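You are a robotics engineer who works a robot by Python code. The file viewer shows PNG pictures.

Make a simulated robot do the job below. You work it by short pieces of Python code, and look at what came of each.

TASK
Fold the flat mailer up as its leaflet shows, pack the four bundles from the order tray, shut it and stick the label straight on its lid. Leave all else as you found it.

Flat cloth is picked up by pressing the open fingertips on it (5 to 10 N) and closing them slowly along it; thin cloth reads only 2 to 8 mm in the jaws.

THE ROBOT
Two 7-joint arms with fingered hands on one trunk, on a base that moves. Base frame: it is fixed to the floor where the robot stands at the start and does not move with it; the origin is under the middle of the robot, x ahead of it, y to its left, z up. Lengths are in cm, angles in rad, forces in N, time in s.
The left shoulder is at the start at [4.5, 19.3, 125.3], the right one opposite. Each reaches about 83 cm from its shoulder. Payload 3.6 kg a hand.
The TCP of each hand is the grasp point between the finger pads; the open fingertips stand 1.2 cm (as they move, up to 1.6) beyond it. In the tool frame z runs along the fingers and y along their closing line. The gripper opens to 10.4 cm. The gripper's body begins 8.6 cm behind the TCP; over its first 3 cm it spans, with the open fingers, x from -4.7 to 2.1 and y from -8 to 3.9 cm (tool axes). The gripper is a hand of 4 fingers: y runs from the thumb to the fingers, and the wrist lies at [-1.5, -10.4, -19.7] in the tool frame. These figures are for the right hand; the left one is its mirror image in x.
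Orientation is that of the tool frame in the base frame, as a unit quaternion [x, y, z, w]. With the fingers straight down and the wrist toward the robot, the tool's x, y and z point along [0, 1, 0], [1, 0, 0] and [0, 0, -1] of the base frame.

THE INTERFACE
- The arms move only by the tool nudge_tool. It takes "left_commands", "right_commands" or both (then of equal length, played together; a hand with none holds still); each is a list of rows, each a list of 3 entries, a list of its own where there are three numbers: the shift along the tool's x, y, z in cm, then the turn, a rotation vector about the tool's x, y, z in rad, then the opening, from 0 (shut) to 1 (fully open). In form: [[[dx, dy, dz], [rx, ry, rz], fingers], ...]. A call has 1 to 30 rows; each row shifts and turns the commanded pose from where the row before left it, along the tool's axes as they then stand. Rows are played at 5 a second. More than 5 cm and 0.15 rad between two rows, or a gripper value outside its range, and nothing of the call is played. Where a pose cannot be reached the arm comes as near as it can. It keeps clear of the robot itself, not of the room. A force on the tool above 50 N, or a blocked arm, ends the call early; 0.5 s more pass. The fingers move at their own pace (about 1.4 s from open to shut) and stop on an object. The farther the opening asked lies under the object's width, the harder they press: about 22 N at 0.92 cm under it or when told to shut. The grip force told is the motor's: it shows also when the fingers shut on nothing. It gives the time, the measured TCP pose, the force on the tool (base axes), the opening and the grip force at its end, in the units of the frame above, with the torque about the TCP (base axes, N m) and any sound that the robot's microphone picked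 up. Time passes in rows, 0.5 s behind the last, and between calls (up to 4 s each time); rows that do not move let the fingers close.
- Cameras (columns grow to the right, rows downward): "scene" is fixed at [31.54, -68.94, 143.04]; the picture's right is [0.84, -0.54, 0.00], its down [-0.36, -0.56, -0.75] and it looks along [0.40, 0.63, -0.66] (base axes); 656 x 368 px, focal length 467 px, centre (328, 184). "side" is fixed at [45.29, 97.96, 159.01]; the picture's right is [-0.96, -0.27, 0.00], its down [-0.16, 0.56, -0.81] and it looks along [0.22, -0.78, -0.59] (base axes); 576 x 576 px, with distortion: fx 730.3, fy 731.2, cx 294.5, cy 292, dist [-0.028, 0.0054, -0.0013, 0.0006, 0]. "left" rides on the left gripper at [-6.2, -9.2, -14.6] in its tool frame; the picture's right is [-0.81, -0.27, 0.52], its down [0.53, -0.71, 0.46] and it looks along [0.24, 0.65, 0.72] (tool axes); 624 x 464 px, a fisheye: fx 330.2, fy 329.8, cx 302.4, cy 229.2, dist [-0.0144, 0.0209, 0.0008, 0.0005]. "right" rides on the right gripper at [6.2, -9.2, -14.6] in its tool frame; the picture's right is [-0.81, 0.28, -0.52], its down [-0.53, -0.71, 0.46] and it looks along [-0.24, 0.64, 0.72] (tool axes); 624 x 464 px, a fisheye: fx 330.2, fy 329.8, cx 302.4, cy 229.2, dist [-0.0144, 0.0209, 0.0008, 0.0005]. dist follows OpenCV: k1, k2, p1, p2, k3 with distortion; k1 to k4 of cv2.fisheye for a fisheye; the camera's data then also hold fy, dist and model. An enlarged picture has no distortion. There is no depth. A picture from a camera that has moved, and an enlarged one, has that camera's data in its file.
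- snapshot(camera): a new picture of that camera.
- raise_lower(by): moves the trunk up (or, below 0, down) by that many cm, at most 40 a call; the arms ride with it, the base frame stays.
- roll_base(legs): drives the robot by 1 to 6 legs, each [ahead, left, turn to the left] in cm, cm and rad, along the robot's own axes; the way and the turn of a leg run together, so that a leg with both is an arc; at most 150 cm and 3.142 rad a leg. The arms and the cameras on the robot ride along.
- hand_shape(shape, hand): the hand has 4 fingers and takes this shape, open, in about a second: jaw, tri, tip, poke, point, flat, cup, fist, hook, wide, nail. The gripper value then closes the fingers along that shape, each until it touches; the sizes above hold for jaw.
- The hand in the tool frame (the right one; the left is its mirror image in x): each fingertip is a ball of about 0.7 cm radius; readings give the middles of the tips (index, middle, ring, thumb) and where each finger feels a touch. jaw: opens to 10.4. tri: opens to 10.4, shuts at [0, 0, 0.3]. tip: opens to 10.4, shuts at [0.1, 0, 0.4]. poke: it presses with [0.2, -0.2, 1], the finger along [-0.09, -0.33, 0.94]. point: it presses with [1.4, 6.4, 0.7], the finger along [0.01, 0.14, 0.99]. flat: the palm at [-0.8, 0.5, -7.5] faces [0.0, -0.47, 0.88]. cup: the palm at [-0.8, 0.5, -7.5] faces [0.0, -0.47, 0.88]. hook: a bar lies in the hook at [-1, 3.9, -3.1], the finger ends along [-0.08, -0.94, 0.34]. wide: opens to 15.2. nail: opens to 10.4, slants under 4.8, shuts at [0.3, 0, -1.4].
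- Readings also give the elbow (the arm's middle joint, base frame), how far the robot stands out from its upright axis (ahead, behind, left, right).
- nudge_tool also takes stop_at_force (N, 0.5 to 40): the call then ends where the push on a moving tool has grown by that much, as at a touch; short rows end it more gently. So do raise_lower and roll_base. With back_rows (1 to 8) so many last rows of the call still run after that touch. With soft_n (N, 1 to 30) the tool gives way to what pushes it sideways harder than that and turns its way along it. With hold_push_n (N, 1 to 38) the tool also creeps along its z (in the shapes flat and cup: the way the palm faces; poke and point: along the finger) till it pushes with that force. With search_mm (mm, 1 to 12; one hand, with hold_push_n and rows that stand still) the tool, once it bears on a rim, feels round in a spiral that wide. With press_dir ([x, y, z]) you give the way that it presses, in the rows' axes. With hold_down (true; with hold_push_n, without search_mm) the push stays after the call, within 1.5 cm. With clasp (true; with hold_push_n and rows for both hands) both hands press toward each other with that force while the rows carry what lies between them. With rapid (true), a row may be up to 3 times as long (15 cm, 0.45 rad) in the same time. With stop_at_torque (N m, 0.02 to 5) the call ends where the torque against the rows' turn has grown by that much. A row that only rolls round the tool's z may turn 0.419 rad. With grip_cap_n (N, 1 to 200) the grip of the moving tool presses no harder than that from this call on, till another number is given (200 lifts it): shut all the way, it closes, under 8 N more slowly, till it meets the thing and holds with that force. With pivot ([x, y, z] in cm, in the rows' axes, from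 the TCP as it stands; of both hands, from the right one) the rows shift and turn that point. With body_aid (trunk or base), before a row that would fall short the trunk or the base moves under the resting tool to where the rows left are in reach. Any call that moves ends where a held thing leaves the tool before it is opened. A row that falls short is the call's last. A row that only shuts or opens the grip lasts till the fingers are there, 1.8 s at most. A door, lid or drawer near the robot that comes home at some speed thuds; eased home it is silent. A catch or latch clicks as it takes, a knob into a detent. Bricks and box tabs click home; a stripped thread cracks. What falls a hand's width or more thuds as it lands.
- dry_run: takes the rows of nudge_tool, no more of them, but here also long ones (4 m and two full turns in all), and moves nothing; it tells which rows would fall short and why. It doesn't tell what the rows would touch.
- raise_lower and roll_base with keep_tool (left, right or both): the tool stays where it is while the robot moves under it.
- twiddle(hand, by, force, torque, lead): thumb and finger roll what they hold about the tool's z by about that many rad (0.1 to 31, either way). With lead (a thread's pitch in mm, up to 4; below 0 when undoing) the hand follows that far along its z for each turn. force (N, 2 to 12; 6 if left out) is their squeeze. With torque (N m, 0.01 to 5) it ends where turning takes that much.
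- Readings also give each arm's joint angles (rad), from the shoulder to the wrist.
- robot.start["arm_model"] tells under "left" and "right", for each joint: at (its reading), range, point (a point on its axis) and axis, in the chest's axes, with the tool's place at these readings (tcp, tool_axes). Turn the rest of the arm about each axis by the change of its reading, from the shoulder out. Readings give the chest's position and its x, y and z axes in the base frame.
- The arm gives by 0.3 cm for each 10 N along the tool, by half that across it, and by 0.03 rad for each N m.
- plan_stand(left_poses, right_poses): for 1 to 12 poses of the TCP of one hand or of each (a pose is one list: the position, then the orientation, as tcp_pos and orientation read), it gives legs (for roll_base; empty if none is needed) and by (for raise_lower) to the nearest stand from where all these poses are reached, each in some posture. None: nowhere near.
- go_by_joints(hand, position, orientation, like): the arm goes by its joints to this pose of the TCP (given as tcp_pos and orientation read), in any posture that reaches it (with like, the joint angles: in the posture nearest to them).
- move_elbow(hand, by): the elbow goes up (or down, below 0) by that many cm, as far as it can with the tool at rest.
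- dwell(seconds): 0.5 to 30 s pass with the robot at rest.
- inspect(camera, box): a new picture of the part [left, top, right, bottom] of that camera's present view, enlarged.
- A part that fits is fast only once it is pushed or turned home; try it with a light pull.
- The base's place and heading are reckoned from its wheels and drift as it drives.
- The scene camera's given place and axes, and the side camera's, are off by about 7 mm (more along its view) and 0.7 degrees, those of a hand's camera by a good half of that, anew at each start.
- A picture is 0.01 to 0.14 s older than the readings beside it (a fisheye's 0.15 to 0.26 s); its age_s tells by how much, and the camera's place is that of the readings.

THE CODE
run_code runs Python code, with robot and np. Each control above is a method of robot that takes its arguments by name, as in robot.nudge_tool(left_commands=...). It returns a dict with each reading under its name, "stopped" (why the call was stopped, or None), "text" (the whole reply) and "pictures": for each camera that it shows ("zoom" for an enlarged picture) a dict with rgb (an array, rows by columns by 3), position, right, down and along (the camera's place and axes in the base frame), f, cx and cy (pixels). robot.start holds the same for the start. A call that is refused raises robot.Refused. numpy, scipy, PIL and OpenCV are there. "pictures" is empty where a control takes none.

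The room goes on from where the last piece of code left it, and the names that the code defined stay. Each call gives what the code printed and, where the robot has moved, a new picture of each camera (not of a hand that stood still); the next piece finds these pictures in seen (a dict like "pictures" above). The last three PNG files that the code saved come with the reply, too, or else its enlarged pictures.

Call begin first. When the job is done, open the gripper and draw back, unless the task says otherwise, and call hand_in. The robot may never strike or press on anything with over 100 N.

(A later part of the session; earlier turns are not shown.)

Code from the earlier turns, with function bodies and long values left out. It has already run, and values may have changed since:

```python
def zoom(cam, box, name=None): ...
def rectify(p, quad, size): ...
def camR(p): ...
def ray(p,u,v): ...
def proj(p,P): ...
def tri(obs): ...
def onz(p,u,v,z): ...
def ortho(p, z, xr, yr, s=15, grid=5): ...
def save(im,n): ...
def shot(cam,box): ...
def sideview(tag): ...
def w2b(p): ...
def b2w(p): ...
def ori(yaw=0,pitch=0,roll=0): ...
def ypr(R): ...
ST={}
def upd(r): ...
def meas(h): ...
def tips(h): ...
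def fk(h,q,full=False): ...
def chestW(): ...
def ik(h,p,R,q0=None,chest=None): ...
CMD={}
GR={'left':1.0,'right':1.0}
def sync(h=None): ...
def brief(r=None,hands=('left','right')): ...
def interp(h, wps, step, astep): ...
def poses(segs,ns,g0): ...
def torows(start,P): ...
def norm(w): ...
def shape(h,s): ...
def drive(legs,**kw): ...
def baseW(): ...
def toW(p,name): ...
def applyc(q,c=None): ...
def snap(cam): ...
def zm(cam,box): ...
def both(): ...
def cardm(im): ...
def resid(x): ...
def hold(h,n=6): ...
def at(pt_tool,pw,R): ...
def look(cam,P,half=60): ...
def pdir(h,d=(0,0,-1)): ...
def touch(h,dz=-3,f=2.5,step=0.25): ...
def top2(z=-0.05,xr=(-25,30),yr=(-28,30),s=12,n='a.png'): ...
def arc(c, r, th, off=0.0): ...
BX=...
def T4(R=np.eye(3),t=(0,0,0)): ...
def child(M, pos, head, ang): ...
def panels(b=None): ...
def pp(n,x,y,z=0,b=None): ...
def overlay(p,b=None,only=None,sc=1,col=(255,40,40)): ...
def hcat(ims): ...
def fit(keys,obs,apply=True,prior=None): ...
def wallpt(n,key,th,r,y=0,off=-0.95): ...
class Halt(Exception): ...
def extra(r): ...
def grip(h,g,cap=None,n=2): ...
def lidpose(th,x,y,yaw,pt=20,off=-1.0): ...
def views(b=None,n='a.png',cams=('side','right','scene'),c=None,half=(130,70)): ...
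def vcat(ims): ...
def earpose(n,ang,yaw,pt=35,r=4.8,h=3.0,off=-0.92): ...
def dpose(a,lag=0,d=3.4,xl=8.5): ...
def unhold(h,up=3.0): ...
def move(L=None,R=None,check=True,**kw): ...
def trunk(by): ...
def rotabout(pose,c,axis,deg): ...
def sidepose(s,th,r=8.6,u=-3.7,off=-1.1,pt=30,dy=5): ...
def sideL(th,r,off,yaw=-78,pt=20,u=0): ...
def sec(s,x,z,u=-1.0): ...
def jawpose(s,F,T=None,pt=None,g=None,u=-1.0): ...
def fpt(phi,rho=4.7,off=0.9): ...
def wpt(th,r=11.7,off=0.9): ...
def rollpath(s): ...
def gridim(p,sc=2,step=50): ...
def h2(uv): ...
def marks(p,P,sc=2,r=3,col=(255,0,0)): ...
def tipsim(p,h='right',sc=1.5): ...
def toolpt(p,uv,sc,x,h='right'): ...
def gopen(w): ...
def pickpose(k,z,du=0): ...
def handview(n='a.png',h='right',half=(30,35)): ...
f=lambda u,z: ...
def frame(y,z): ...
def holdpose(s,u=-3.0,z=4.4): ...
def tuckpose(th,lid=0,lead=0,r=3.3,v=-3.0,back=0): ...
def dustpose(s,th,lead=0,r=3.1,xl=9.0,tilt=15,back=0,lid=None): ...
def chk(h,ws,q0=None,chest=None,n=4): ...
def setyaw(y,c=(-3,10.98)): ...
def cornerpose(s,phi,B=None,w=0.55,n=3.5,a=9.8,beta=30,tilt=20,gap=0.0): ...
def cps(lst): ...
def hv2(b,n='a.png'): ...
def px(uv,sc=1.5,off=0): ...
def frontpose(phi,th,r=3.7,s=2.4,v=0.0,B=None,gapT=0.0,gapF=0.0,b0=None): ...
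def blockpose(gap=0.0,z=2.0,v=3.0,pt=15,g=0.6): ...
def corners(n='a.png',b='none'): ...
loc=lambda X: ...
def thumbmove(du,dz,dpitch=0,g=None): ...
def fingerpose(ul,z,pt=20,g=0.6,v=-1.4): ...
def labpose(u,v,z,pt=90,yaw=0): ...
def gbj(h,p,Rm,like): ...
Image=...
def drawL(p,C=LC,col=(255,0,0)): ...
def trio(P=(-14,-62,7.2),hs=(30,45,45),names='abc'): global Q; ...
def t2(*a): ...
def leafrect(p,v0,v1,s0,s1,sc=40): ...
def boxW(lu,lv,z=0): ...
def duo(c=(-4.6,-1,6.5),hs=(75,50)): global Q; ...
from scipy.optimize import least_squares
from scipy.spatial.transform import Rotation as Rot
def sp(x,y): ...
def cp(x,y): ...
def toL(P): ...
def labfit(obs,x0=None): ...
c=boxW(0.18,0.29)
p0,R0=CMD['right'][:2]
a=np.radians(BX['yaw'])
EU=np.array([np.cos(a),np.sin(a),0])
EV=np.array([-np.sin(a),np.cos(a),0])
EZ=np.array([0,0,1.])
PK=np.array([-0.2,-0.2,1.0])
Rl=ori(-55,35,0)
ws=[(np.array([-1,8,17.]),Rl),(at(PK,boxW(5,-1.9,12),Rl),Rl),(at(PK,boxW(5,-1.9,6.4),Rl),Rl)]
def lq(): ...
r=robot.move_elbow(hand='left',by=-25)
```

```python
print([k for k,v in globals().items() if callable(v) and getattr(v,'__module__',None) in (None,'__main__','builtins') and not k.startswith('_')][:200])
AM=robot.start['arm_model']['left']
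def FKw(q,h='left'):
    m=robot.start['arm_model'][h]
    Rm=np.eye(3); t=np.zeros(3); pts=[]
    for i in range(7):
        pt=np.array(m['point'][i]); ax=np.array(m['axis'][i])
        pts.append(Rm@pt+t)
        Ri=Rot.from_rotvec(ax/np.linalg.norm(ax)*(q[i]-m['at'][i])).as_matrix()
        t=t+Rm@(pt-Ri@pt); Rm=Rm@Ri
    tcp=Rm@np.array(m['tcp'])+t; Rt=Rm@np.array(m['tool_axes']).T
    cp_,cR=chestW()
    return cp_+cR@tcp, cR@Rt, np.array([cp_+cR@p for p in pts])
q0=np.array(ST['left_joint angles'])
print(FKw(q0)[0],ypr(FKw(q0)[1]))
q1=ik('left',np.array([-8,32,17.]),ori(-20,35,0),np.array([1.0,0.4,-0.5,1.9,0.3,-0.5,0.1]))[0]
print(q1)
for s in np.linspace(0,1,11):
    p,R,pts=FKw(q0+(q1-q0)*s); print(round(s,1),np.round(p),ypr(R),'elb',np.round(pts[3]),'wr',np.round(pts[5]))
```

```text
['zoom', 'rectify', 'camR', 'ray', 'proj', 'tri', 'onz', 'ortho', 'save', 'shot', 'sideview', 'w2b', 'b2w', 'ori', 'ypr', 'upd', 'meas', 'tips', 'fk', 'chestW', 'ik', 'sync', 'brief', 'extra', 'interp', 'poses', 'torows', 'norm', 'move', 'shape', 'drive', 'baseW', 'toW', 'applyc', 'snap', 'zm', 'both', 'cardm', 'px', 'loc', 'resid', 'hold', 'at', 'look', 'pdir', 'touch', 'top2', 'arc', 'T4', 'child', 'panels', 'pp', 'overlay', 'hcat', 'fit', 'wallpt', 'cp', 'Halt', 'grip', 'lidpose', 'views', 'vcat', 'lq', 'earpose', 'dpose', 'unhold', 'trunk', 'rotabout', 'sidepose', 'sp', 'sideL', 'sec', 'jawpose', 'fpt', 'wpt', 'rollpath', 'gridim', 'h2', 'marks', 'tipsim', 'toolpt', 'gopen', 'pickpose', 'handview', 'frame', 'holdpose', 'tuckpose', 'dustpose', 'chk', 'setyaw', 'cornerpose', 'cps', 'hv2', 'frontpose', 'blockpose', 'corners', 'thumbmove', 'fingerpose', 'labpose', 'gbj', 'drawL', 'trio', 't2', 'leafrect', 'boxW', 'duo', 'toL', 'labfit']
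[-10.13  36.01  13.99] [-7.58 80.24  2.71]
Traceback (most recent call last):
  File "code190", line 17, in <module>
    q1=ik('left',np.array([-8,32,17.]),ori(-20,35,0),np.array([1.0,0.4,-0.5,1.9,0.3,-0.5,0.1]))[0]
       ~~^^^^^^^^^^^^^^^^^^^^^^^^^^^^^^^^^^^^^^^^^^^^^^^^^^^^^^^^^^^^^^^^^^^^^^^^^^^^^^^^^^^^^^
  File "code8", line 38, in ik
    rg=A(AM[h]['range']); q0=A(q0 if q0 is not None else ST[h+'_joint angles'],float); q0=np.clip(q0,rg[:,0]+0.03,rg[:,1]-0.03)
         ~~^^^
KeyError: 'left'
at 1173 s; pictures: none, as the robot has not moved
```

```python
AM=robot.start['arm_model']
q1=ik('left',np.array([-8,32,17.]),ori(-20,35,0),np.array([1.0,0.4,-0.5,1.9,0.3,-0.5,0.1]))[0]
print(q1)
for s in np.linspace(0,1,11):
    p,R,pts=FKw(q0+(q1-q0)*s); print(round(s,1),np.round(p),np.round(ypr(R)),'elb',np.round(pts[3]),'wr',np.round(pts[5]))
# alternative: keep the TCP near a safe point, minimise turning of the tool, force j2 down step by step
rg=np.array(AM['left']['range'])
def plan(q0,q1,n=14,P0=np.array([-16,42,18.])):
    Qs=np.array([q0+(q1-q0)*s for s in np.linspace(0,1,n+1)])
    Rref=ori(-10,60,0)
    def res(x):
        Qq=np.vstack([q0,x.reshape(-1,7),q1]); r=[]
        r+=list((np.diff(Qq,axis=0)*np.array([3,3,2,2,1,1,1])).ravel()*4)
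        for q in Qq[1:-1]:
            p,R,pts=FKw(q)
            r+=list((p-P0)*np.array([0.12,0.12,0.25])); r+=list(Rot.from_matrix(R@Rref.T).as_rotvec()*1.5)
        return np.array(r)
    lo=np.tile(rg[:,0]+0.1,n-1); hi=np.tile(rg[:,1]-0.1,n-1)
    o=least_squares(res,np.clip(Qs[1:-1].ravel(),lo+1e-3,hi-1e-3),bounds=(lo,hi),max_nfev=30)
    return np.vstack([q0,o.x.reshape(-1,7),q1])
QP=plan(q0,q1)
for q in QP:
    p,R,pts=FKw(q); print(np.round(q,2),np.round(p),np.round(ypr(R)),'elb',np.round(pts[3]),'wr',np.round(pts[5]))
```

```text
[ 0.75  0.88 -0.04  2.22  0.76 -0.87  0.29]
0.0 [-10.  36.  14.] [-8. 80.  3.] elb [-40.  56.  29.] wr [-31.  39.   7.]
0.1 [-10.  36.  17.] [-31.  77.  18.] elb [-43.  57.  32.] wr [-30.  43.  11.]
0.2 [-10.  36.  18.] [-42.  73.  23.] elb [-46.  59.  33.] wr [-30.  45.  14.]
0.3 [-10.  36.  18.] [-45.  67.  22.] elb [-50.  60.  33.] wr [-30.  47.  16.]
0.4 [-11.  36.  18.] [-44.  61.  18.] elb [-53.  60.  32.] wr [-30.  48.  18.]
0.5 [-11.  37.  17.] [-41.  56.  15.] elb [-55.  60.  29.] wr [-30.  48.  20.]
0.6 [-12.  36.  16.] [-38.  51.  11.] elb [-56.  59.  26.] wr [-30.  48.  21.]
0.7 [-11.  36.  15.] [-34.  46.   7.] elb [-56.  58.  23.] wr [-30.  47.  22.]
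0.8 [-10.  35.  15.] [-29.  42.   4.] elb [-55.  57.  19.] wr [-29.  45.  23.]
0.9 [-9. 34. 16.] [-25.  38.   2.] elb [-52.  55.  16.] wr [-27.  43.  25.]
1.0 [-8. 32. 17.] [-20.  35.   0.] elb [-49.  53.  14.] wr [-26.  40.  27.]
[-1.13  2.02  0.72  2.    1.87  1.63 -0.67] [-10.  36.  14.] [-8. 80.  3.] elb [-40.  56.  29.] wr [-31.  39.   7.]
[-1.01  1.89  0.65  2.03  1.8   1.56 -0.59] [-11.  39.  17.] [-6. 83.  1.] elb [-44.  58.  31.] wr [-32.  43.   9.]
[-0.9   1.78  0.58  2.06  1.73  1.42 -0.52] [-12.  40.  18.] [-10.  80.   2.] elb [-47.  59.  32.] wr [-33.  45.  11.]
[-0.78  1.67  0.52  2.07  1.66  1.26 -0.45] [-13.  41.  18.] [-13.  77.   1.] elb [-50.  60.  32.] wr [-33.  47.  12.]
[-0.66  1.57  0.48  2.08  1.58  1.09 -0.38] [-13.  41.  18.] [-14.  74.   0.] elb [-53.  60.  31.] wr [-34.  48.  13.]
[-0.54  1.48  0.43  2.09  1.51  0.92 -0.32] [-13.  41.  18.] [-16.  71.  -0.] elb [-55.  60.  30.] wr [-34.  49.  14.]
[-0.41  1.4   0.4   2.09  1.43  0.75 -0.25] [-13.  41.  18.] [-18.  69.  -0.] elb [-57.  60.  29.] wr [-34.  50.  15.]
[-0.28  1.32  0.37  2.09  1.35  0.57 -0.18] [-13.  41.  18.] [-19.  66.  -0.] elb [-58.  59.  27.] wr [-33.  50.  16.]
[-0.14  1.24  0.34  2.09  1.26  0.39 -0.11] [-12.  41.  18.] [-21.  63.   0.] elb [-59.  59.  25.] wr [-32.  50.  17.]
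[-0.    1.17  0.31  2.1   1.17  0.19 -0.04] [-11.  40.  18.] [-22.  59.   1.] elb [-59.  58.  22.] wr [-31.  50.  19.]
[ 0.14  1.11  0.28  2.11  1.07 -0.01  0.03] [-10.  40.  18.] [-23.  55.   2.] elb [-58.  57.  20.] wr [-30.  49.  21.]
[ 0.28  1.05  0.24  2.13  0.97 -0.23  0.09] [-9. 39. 18.] [-23.  51.   3.] elb [-57.  56.  18.] wr [-29.  48.  22.]
[ 0.44  1.    0.18  2.16  0.88 -0.45  0.16] [-8. 38. 18.] [-22.  46.   4.] elb [-55.  55.  17.] wr [-28.  46.  24.]
[ 0.59  0.94  0.09  2.18  0.8  -0.67  0.22] [-8. 36. 18.] [-20.  41.   3.] elb [-52.  54.  15.] wr [-27.  44.  26.]
[ 0.75  0.88 -0.04  2.22  0.76 -0.87  0.29] [-8. 32. 17.] [-20.  35.   0.] elb [-49.  53.  14.] wr [-26.  40.  27.]
at 1173 s; pictures: none, as the robot has not moved
```

```python
pH,RH=CMD['right'][:2]
pH=np.array(pH); print(pH)
move(R=(pH+3*EZ,RH),step=0.6)
gbj('left',np.array([-8,32,17.]),ori(-20,35,0),list(np.round(q1,3)))
lq(); brief()
ws=[(np.array([-1,10,17.]),Rl),(at(PK,boxW(5,-1.9,12),Rl),Rl),(at(PK,boxW(5,-1.9,6.4),Rl),Rl)]
move(L=ws,dry=True,step=3)
```

```text
[-9.35 -2.21 10.49]
R [-9.13 -2.02 13.54] ypr [ 4. 78. -1.] F [ 1.  -0.8 -0.7] w 0.01 gf 9.7 dcmd [-0.22 -0.19 -0.05] {'touch': [[0.77, -0.02, 0.25], [-0.9, 0.02, 0.38], None, [-0.1, 0.0, 0.27]]}
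[ 0.83  1.14 -0.26  2.22  0.66 -0.68  0.6 ] [-48.79  56.74  20.53]
L [-8.   31.97 17.02] ypr [-20.  35.  -0.] F [ 0.3 -0.   0.1] w 0.0 gf 0.0 dcmd [0. 0. 0.] 
   q [0.827, 1.145, -0.26, 2.225, 0.656, -0.682, 0.604] [-49.  57.  21.]
L [-8.   31.97 17.02] ypr [-20.  35.  -0.] F [ 0.3 -0.   0.1] w 0.0 gf 0.0 dcmd [0. 0. 0.] 
R [-9.15 -1.99 13.53] ypr [ 4. 78. -1.] F [0.  0.2 1. ] w 0.01 gf 10.5 dcmd [0. 0. 0.] {'touch': [[0.81, 0.01, 0.38], [-0.81, 0.01, 0.25], None, [-0.01, 0.06, 0.26]]}
every row is in reach
left fingertips at the last pose, as now bent (base frame): [[81.6, 10.5, 83.3], [81.6, 14.0, 87.1], [82.8, 15.2, 87.6], [80.3, 13.1, 86.7]]
at 1178 s; pictures: scene, right, left, side
```

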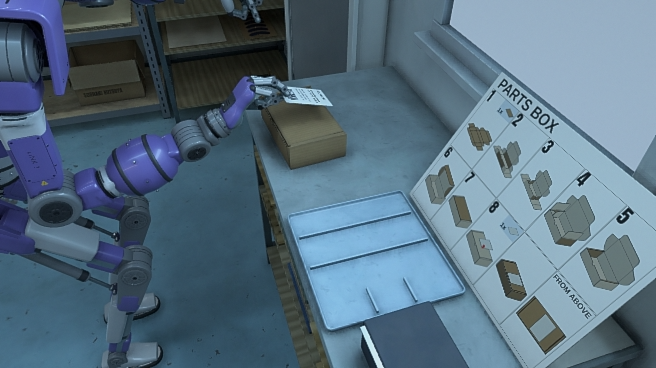

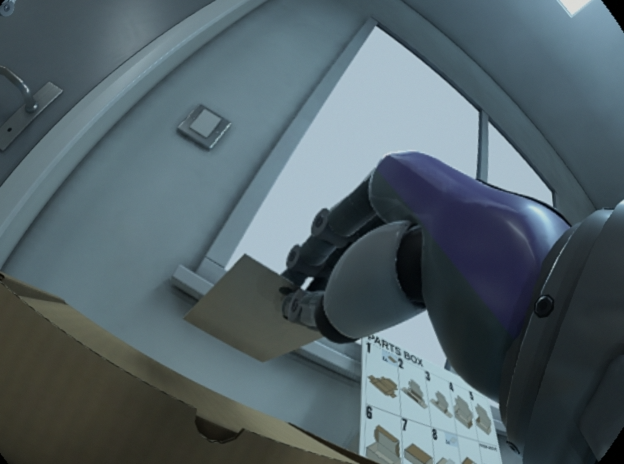

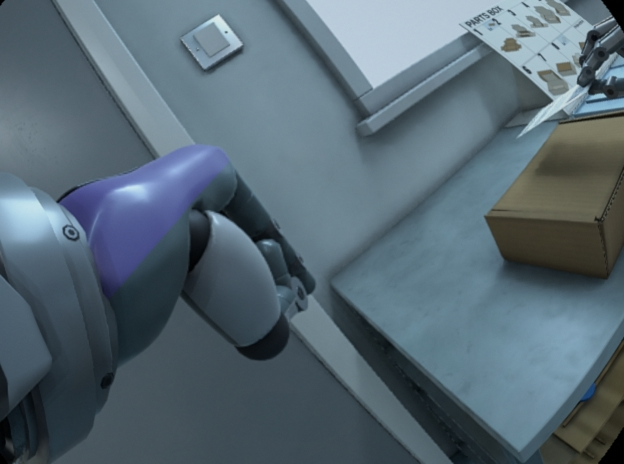

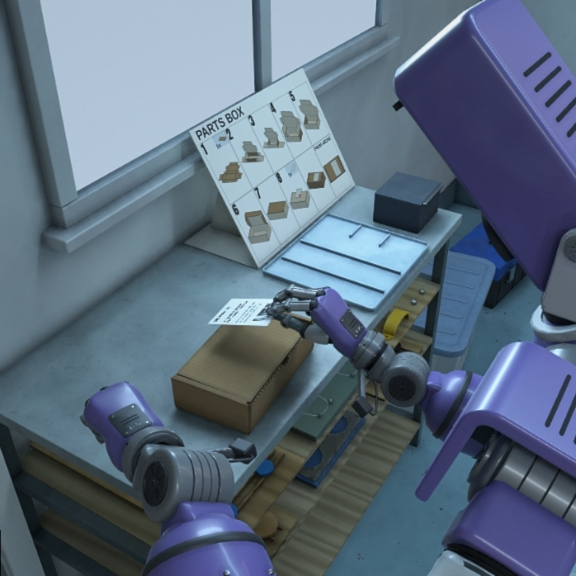

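```python
move(L=(np.array([2,19,13.]),Rl),step=2); lq()
move(R=(pH+np.array([0.1,0.05,-0.65]),RH),step=0.4,still=2)
duo((-4.4,-1,6.5),(80,50))
Lq=look('left',boxW(0,-1.9,7),70); im=Lq['rgb']; Image.fromarray(im).resize((1248,1248),Image.LANCZOS).save('c.png')
```

```text
L [ 2.18 19.24 13.  ] ypr [-55.  35.  -0.] F [-0.3  0.  -0.4] w 0.0 gf 0.0 dcmd [-0.18 -0.24  0.  ] 
   q [1.431, 0.684, -0.721, 1.447, 1.728, -0.735, -0.768] [-35.  47.  18.]
R [-9.26 -2.25  9.87] ypr [ 4. 78. -1.] F [ 0.1  0.2 -0.3] w 0.01 gf 10.2 dcmd [ 0.01  0.09 -0.03] {'touch': [[0.85, -0.03, 0.31], [-0.84, 0.03, 0.39], None, [-0.17, 0.0, 0.26]]}
{'side': (576, 576, 3), 'scene': (368, 656, 3)}
at 1183 s; pictures: scene, right, left, side, a.png, b.png, c.png
```

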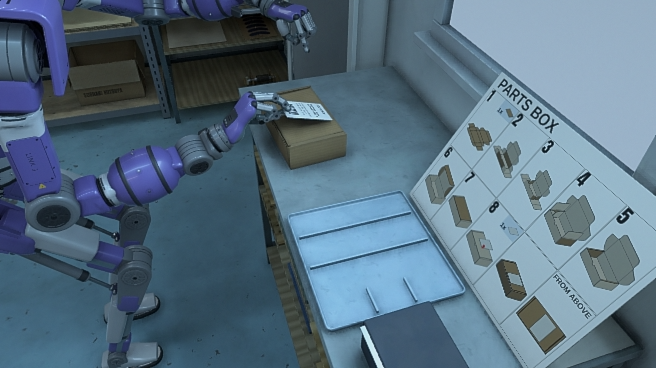

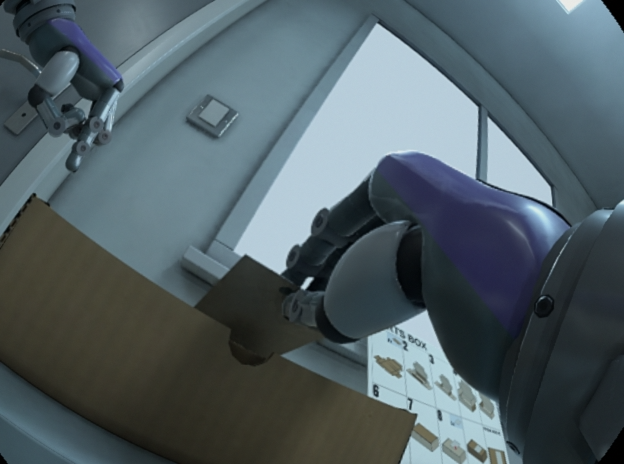

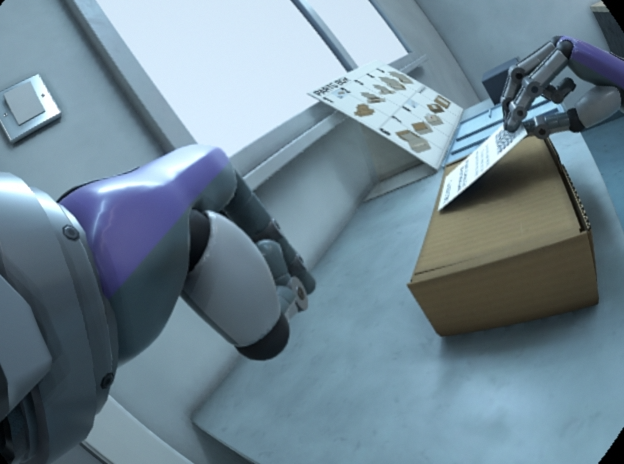

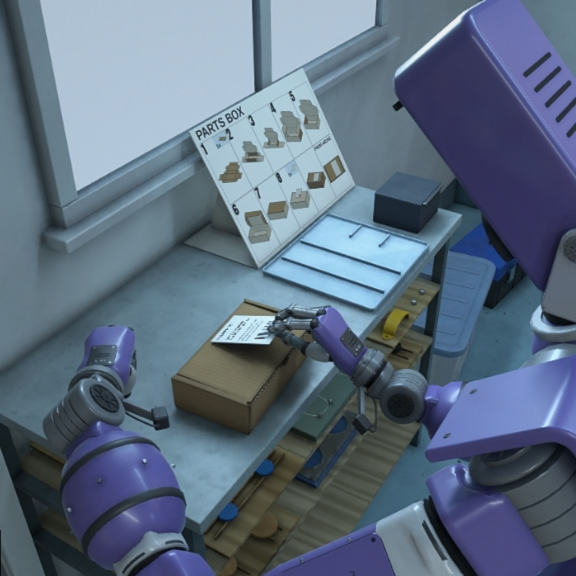

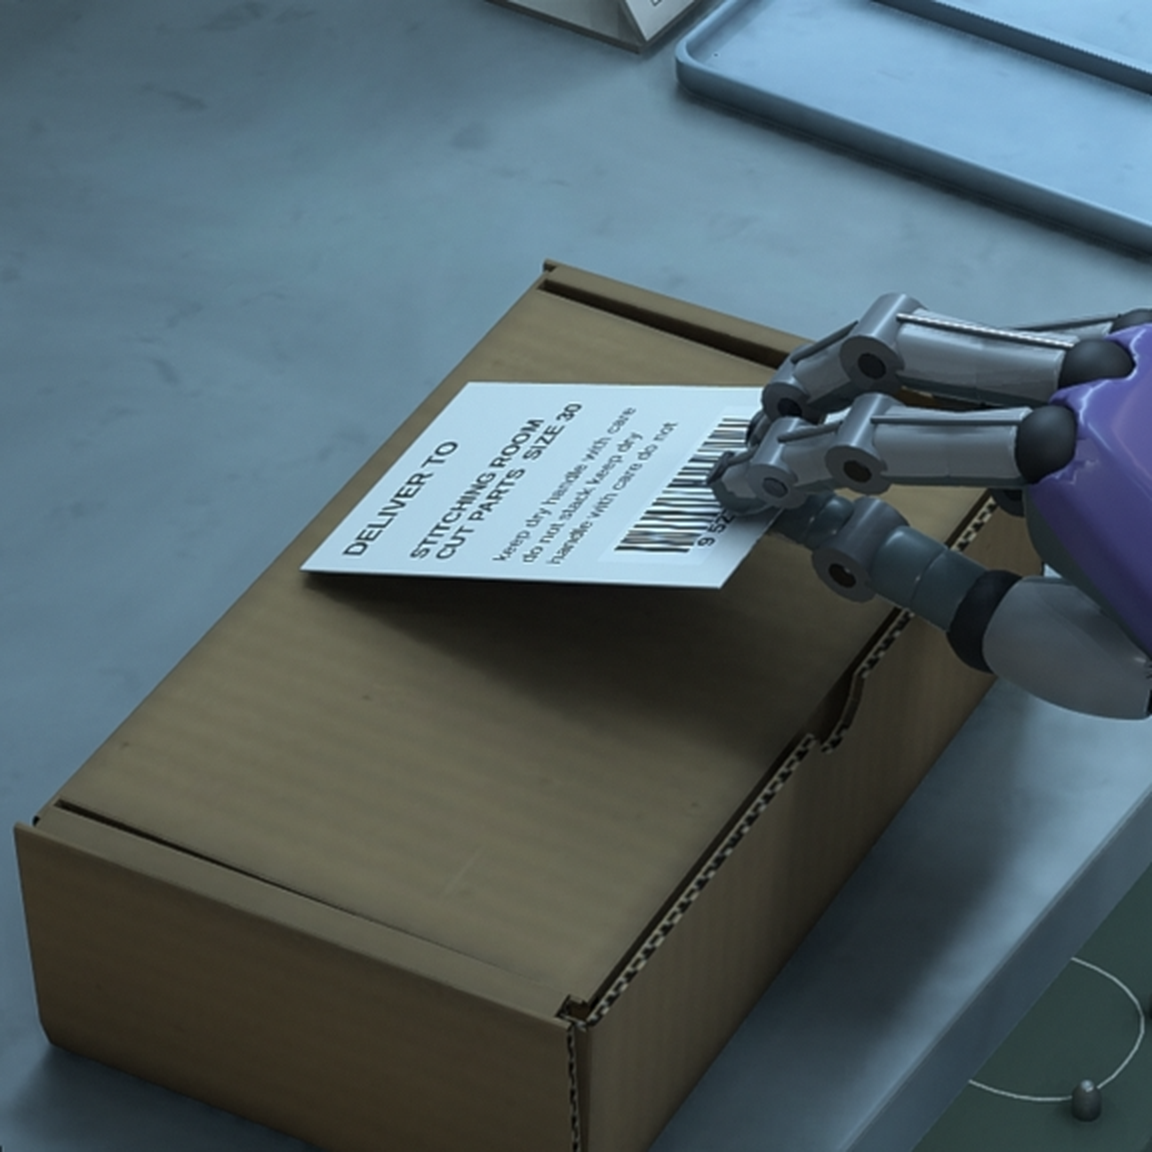

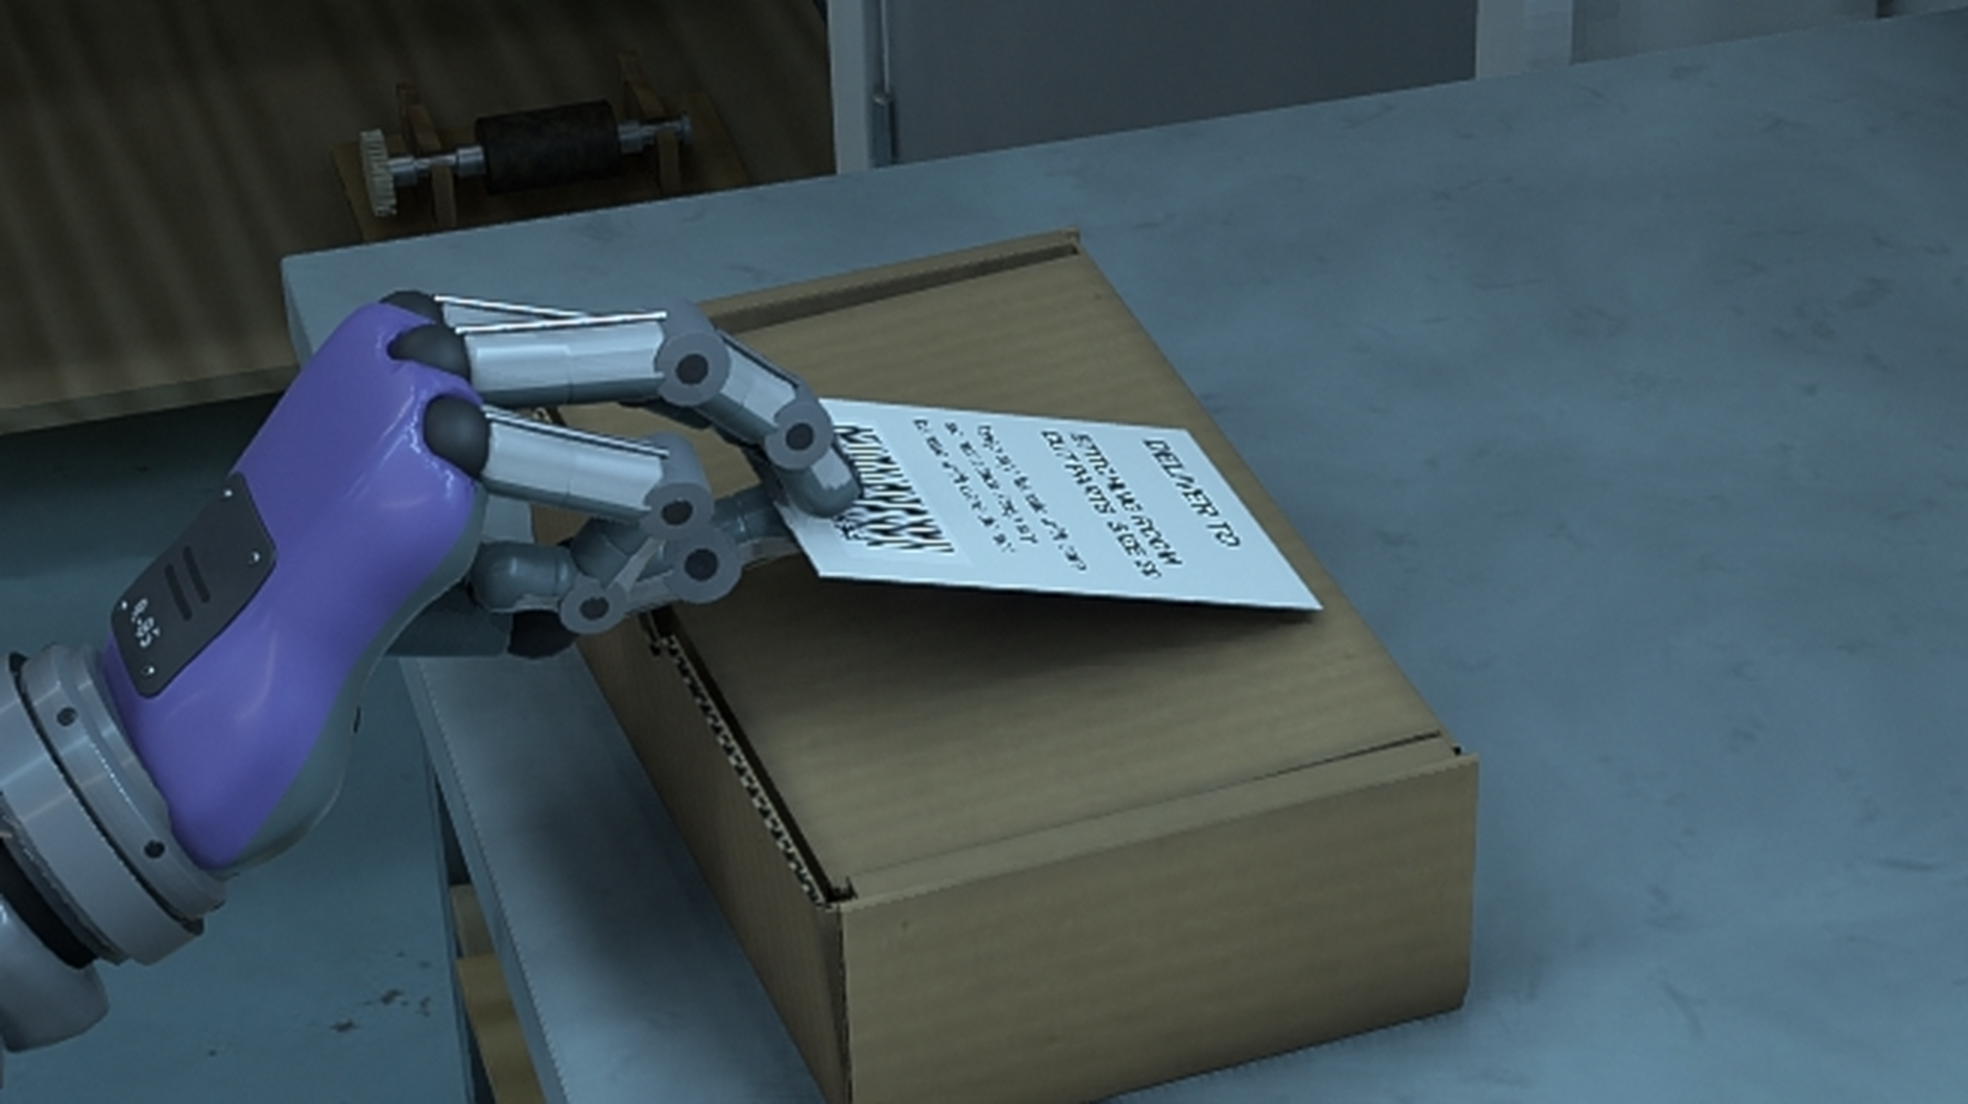

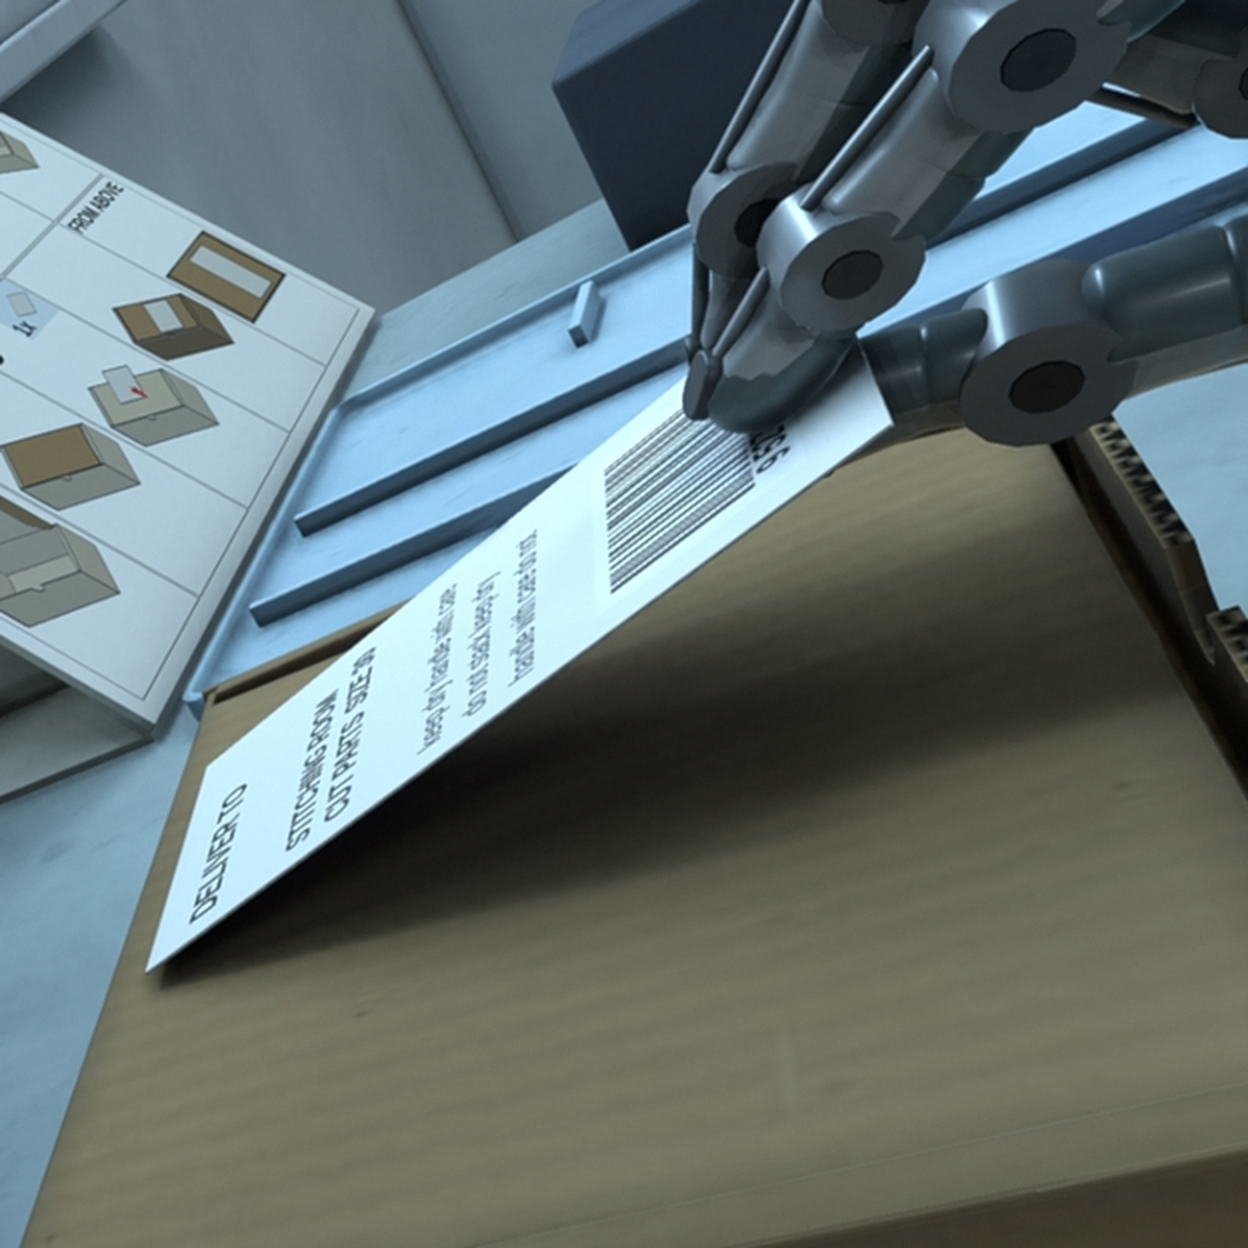

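```python
S,C=Q['side'],Q['scene']
x,LP=labfit([('farL',sp(301,570)),('farL',cp(1186,429)),('farR',sp(468,382)),('farR',cp(1323,609)),('nearL',sp(720,587)),('nearR',cp(820,576))])
for n,o in dict(BRtop=[sp(545,260),cp(1478,759)],BLtop=[sp(13,824),cp(1077,231)],slitL=[sp(57,803),cp(1075,249)],slitR=[sp(541,284),cp(1438,735)]).items():
    P,e=tri(o); print(n,toL(P),e)
for n,o in dict(sFL=sp(566,1026),cFR=cp(843,908),sb1=sp(36,817),sb2=sp(290,548),sb4=sp(540,279),cb1=cp(1080,252),cb3=cp(1318,558),cb4=cp(1458,747),frontgap1=sp(590,1000),frontgap2=sp(800,742),cfg=cp(842,884),cfg2=cp(700,672)).items():
    print('  ',n,toL(onz(*o,6.3)),toL(onz(*o,5.9)))
def lp(x,y): return (Lq,(x+0.5)/2-0.5,(y+0.5)/2-0.5)
print('left cam', [toL(onz(*lp(*xy),6.6)) for xy in [(146,972),(206,768)]], [toL(onz(*lp(*xy),6.3)) for xy in [(20,1245),(110,995),(205,705)]])
```

```text
centre [ 0.24 -2.05  8.41] yaw-box 0.18 tilt 18.0 roll -0.48 res [-1.1 -0.3 -0.4  0.7  0.  -0.1 -0.3  0.2  0.4 -0.1 -0.1 -0.1]
  farL [5.64 1.77 6.62]
  farR [ 5.68 -5.83  6.68]
  nearL [-5.2   1.73 10.14]
  nearR [-5.16 -5.87 10.2 ]
BRtop [  6.77 -11.36   6.25] [0. 0.]
BLtop [ 6.81 11.36  6.26] [0.04 0.04]
slitL [ 6.36 10.42  6.33] [0.02 0.02]
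slitR [  6.32 -10.38   6.31] [0. 0.]
   sFL [-6.7  11.38  6.3 ] [-6.49 11.03  5.9 ]
   cFR [ -6.75 -11.36   6.3 ] [ -6.6  -10.85   5.9 ]
   sb1 [ 6.52 10.97  6.3 ] [ 6.8  10.62  5.9 ]
   sb2 [6.44 0.88 6.3 ] [6.73 0.48 5.9 ]
   sb4 [  6.45 -10.57   6.3 ] [  6.73 -11.03   5.9 ]
   cb1 [ 6.46 10.33  6.3 ] [ 6.7  10.98  5.9 ]
   cb3 [ 6.59 -3.47  6.3 ] [ 6.84 -2.91  5.9 ]
   cb4 [  6.54 -10.9    6.3 ] [  6.78 -10.39   5.9 ]
   frontgap1 [-6.77 10.51  6.3 ] [-6.56 10.16  5.9 ]
   frontgap2 [-6.97  1.56  6.3 ] [-6.76  1.17  5.9 ]
   cfg [ -6.52 -10.62   6.3 ] [ -6.36 -10.1    5.9 ]
   cfg2 [-6.87 -2.65  6.3 ] [-6.72 -2.08  5.9 ]
left cam [array([5.25, 2.35, 6.6 ]), array([ 5.33, -5.26,  6.6 ])] [array([6.16, 8.74, 6.3 ]), array([6.05, 2.08, 6.3 ]), array([ 6.1 , -9.59,  6.3 ])]
at 1183 s; pictures: none, as the robot has not moved
```

```python
p0,R0=CMD['right'][:2]
move(R=(np.array(p0)+0.08*EV+0.03*EU-0.36*EZ,R0),step=0.15,still=2)
TB=np.array(ST['left_fingertips'][0]); print(TB)
offL=-0.3*EU+0.3*EV
move(L=[(at(TB,boxW(6.5,4,12.5)+offL,Rl),Rl),(at(TB,boxW(5.05,-1.92,9.3)+offL,Rl),Rl)],step=1.2,still=1); lq()
print(toL(tips('left')[0]))
duo((-1,-1,7.5),(60,35))
Lq=look('left',boxW(3,-1.9,7),80); im=Lq['rgb']; Image.fromarray(im).resize((1248,1248),Image.LANCZOS).save('c.png')
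```

```text
R [-9.22 -2.22  9.42] ypr [ 4. 78. -1.] F [-0.2  0.4  0.5] w 0.01 gf 10.1 dcmd [-0.    0.14  0.06] {'touch': [[0.84, -0.05, 0.28], [-0.87, 0.05, 0.28], None, [-0.12, 0.01, 0.32]]}
[-0.18  0.09  0.34]
L [ 0.27 -1.06  9.5 ] ypr [-55.  35.  -0.] F [ 0.  -0.5 -0.2] w 0.0 gf 0.0 dcmd [0.11 0.1  0.03] 
   q [1.482, 0.321, -0.974, 1.436, 1.087, -0.529, -0.201] [-30.  36.  16.]
[ 4.63 -1.71  9.27]
{'side': (576, 576, 3), 'scene': (368, 656, 3)}
at 1188 s; pictures: scene, right, left, side, a.png, b.png, c.png
```

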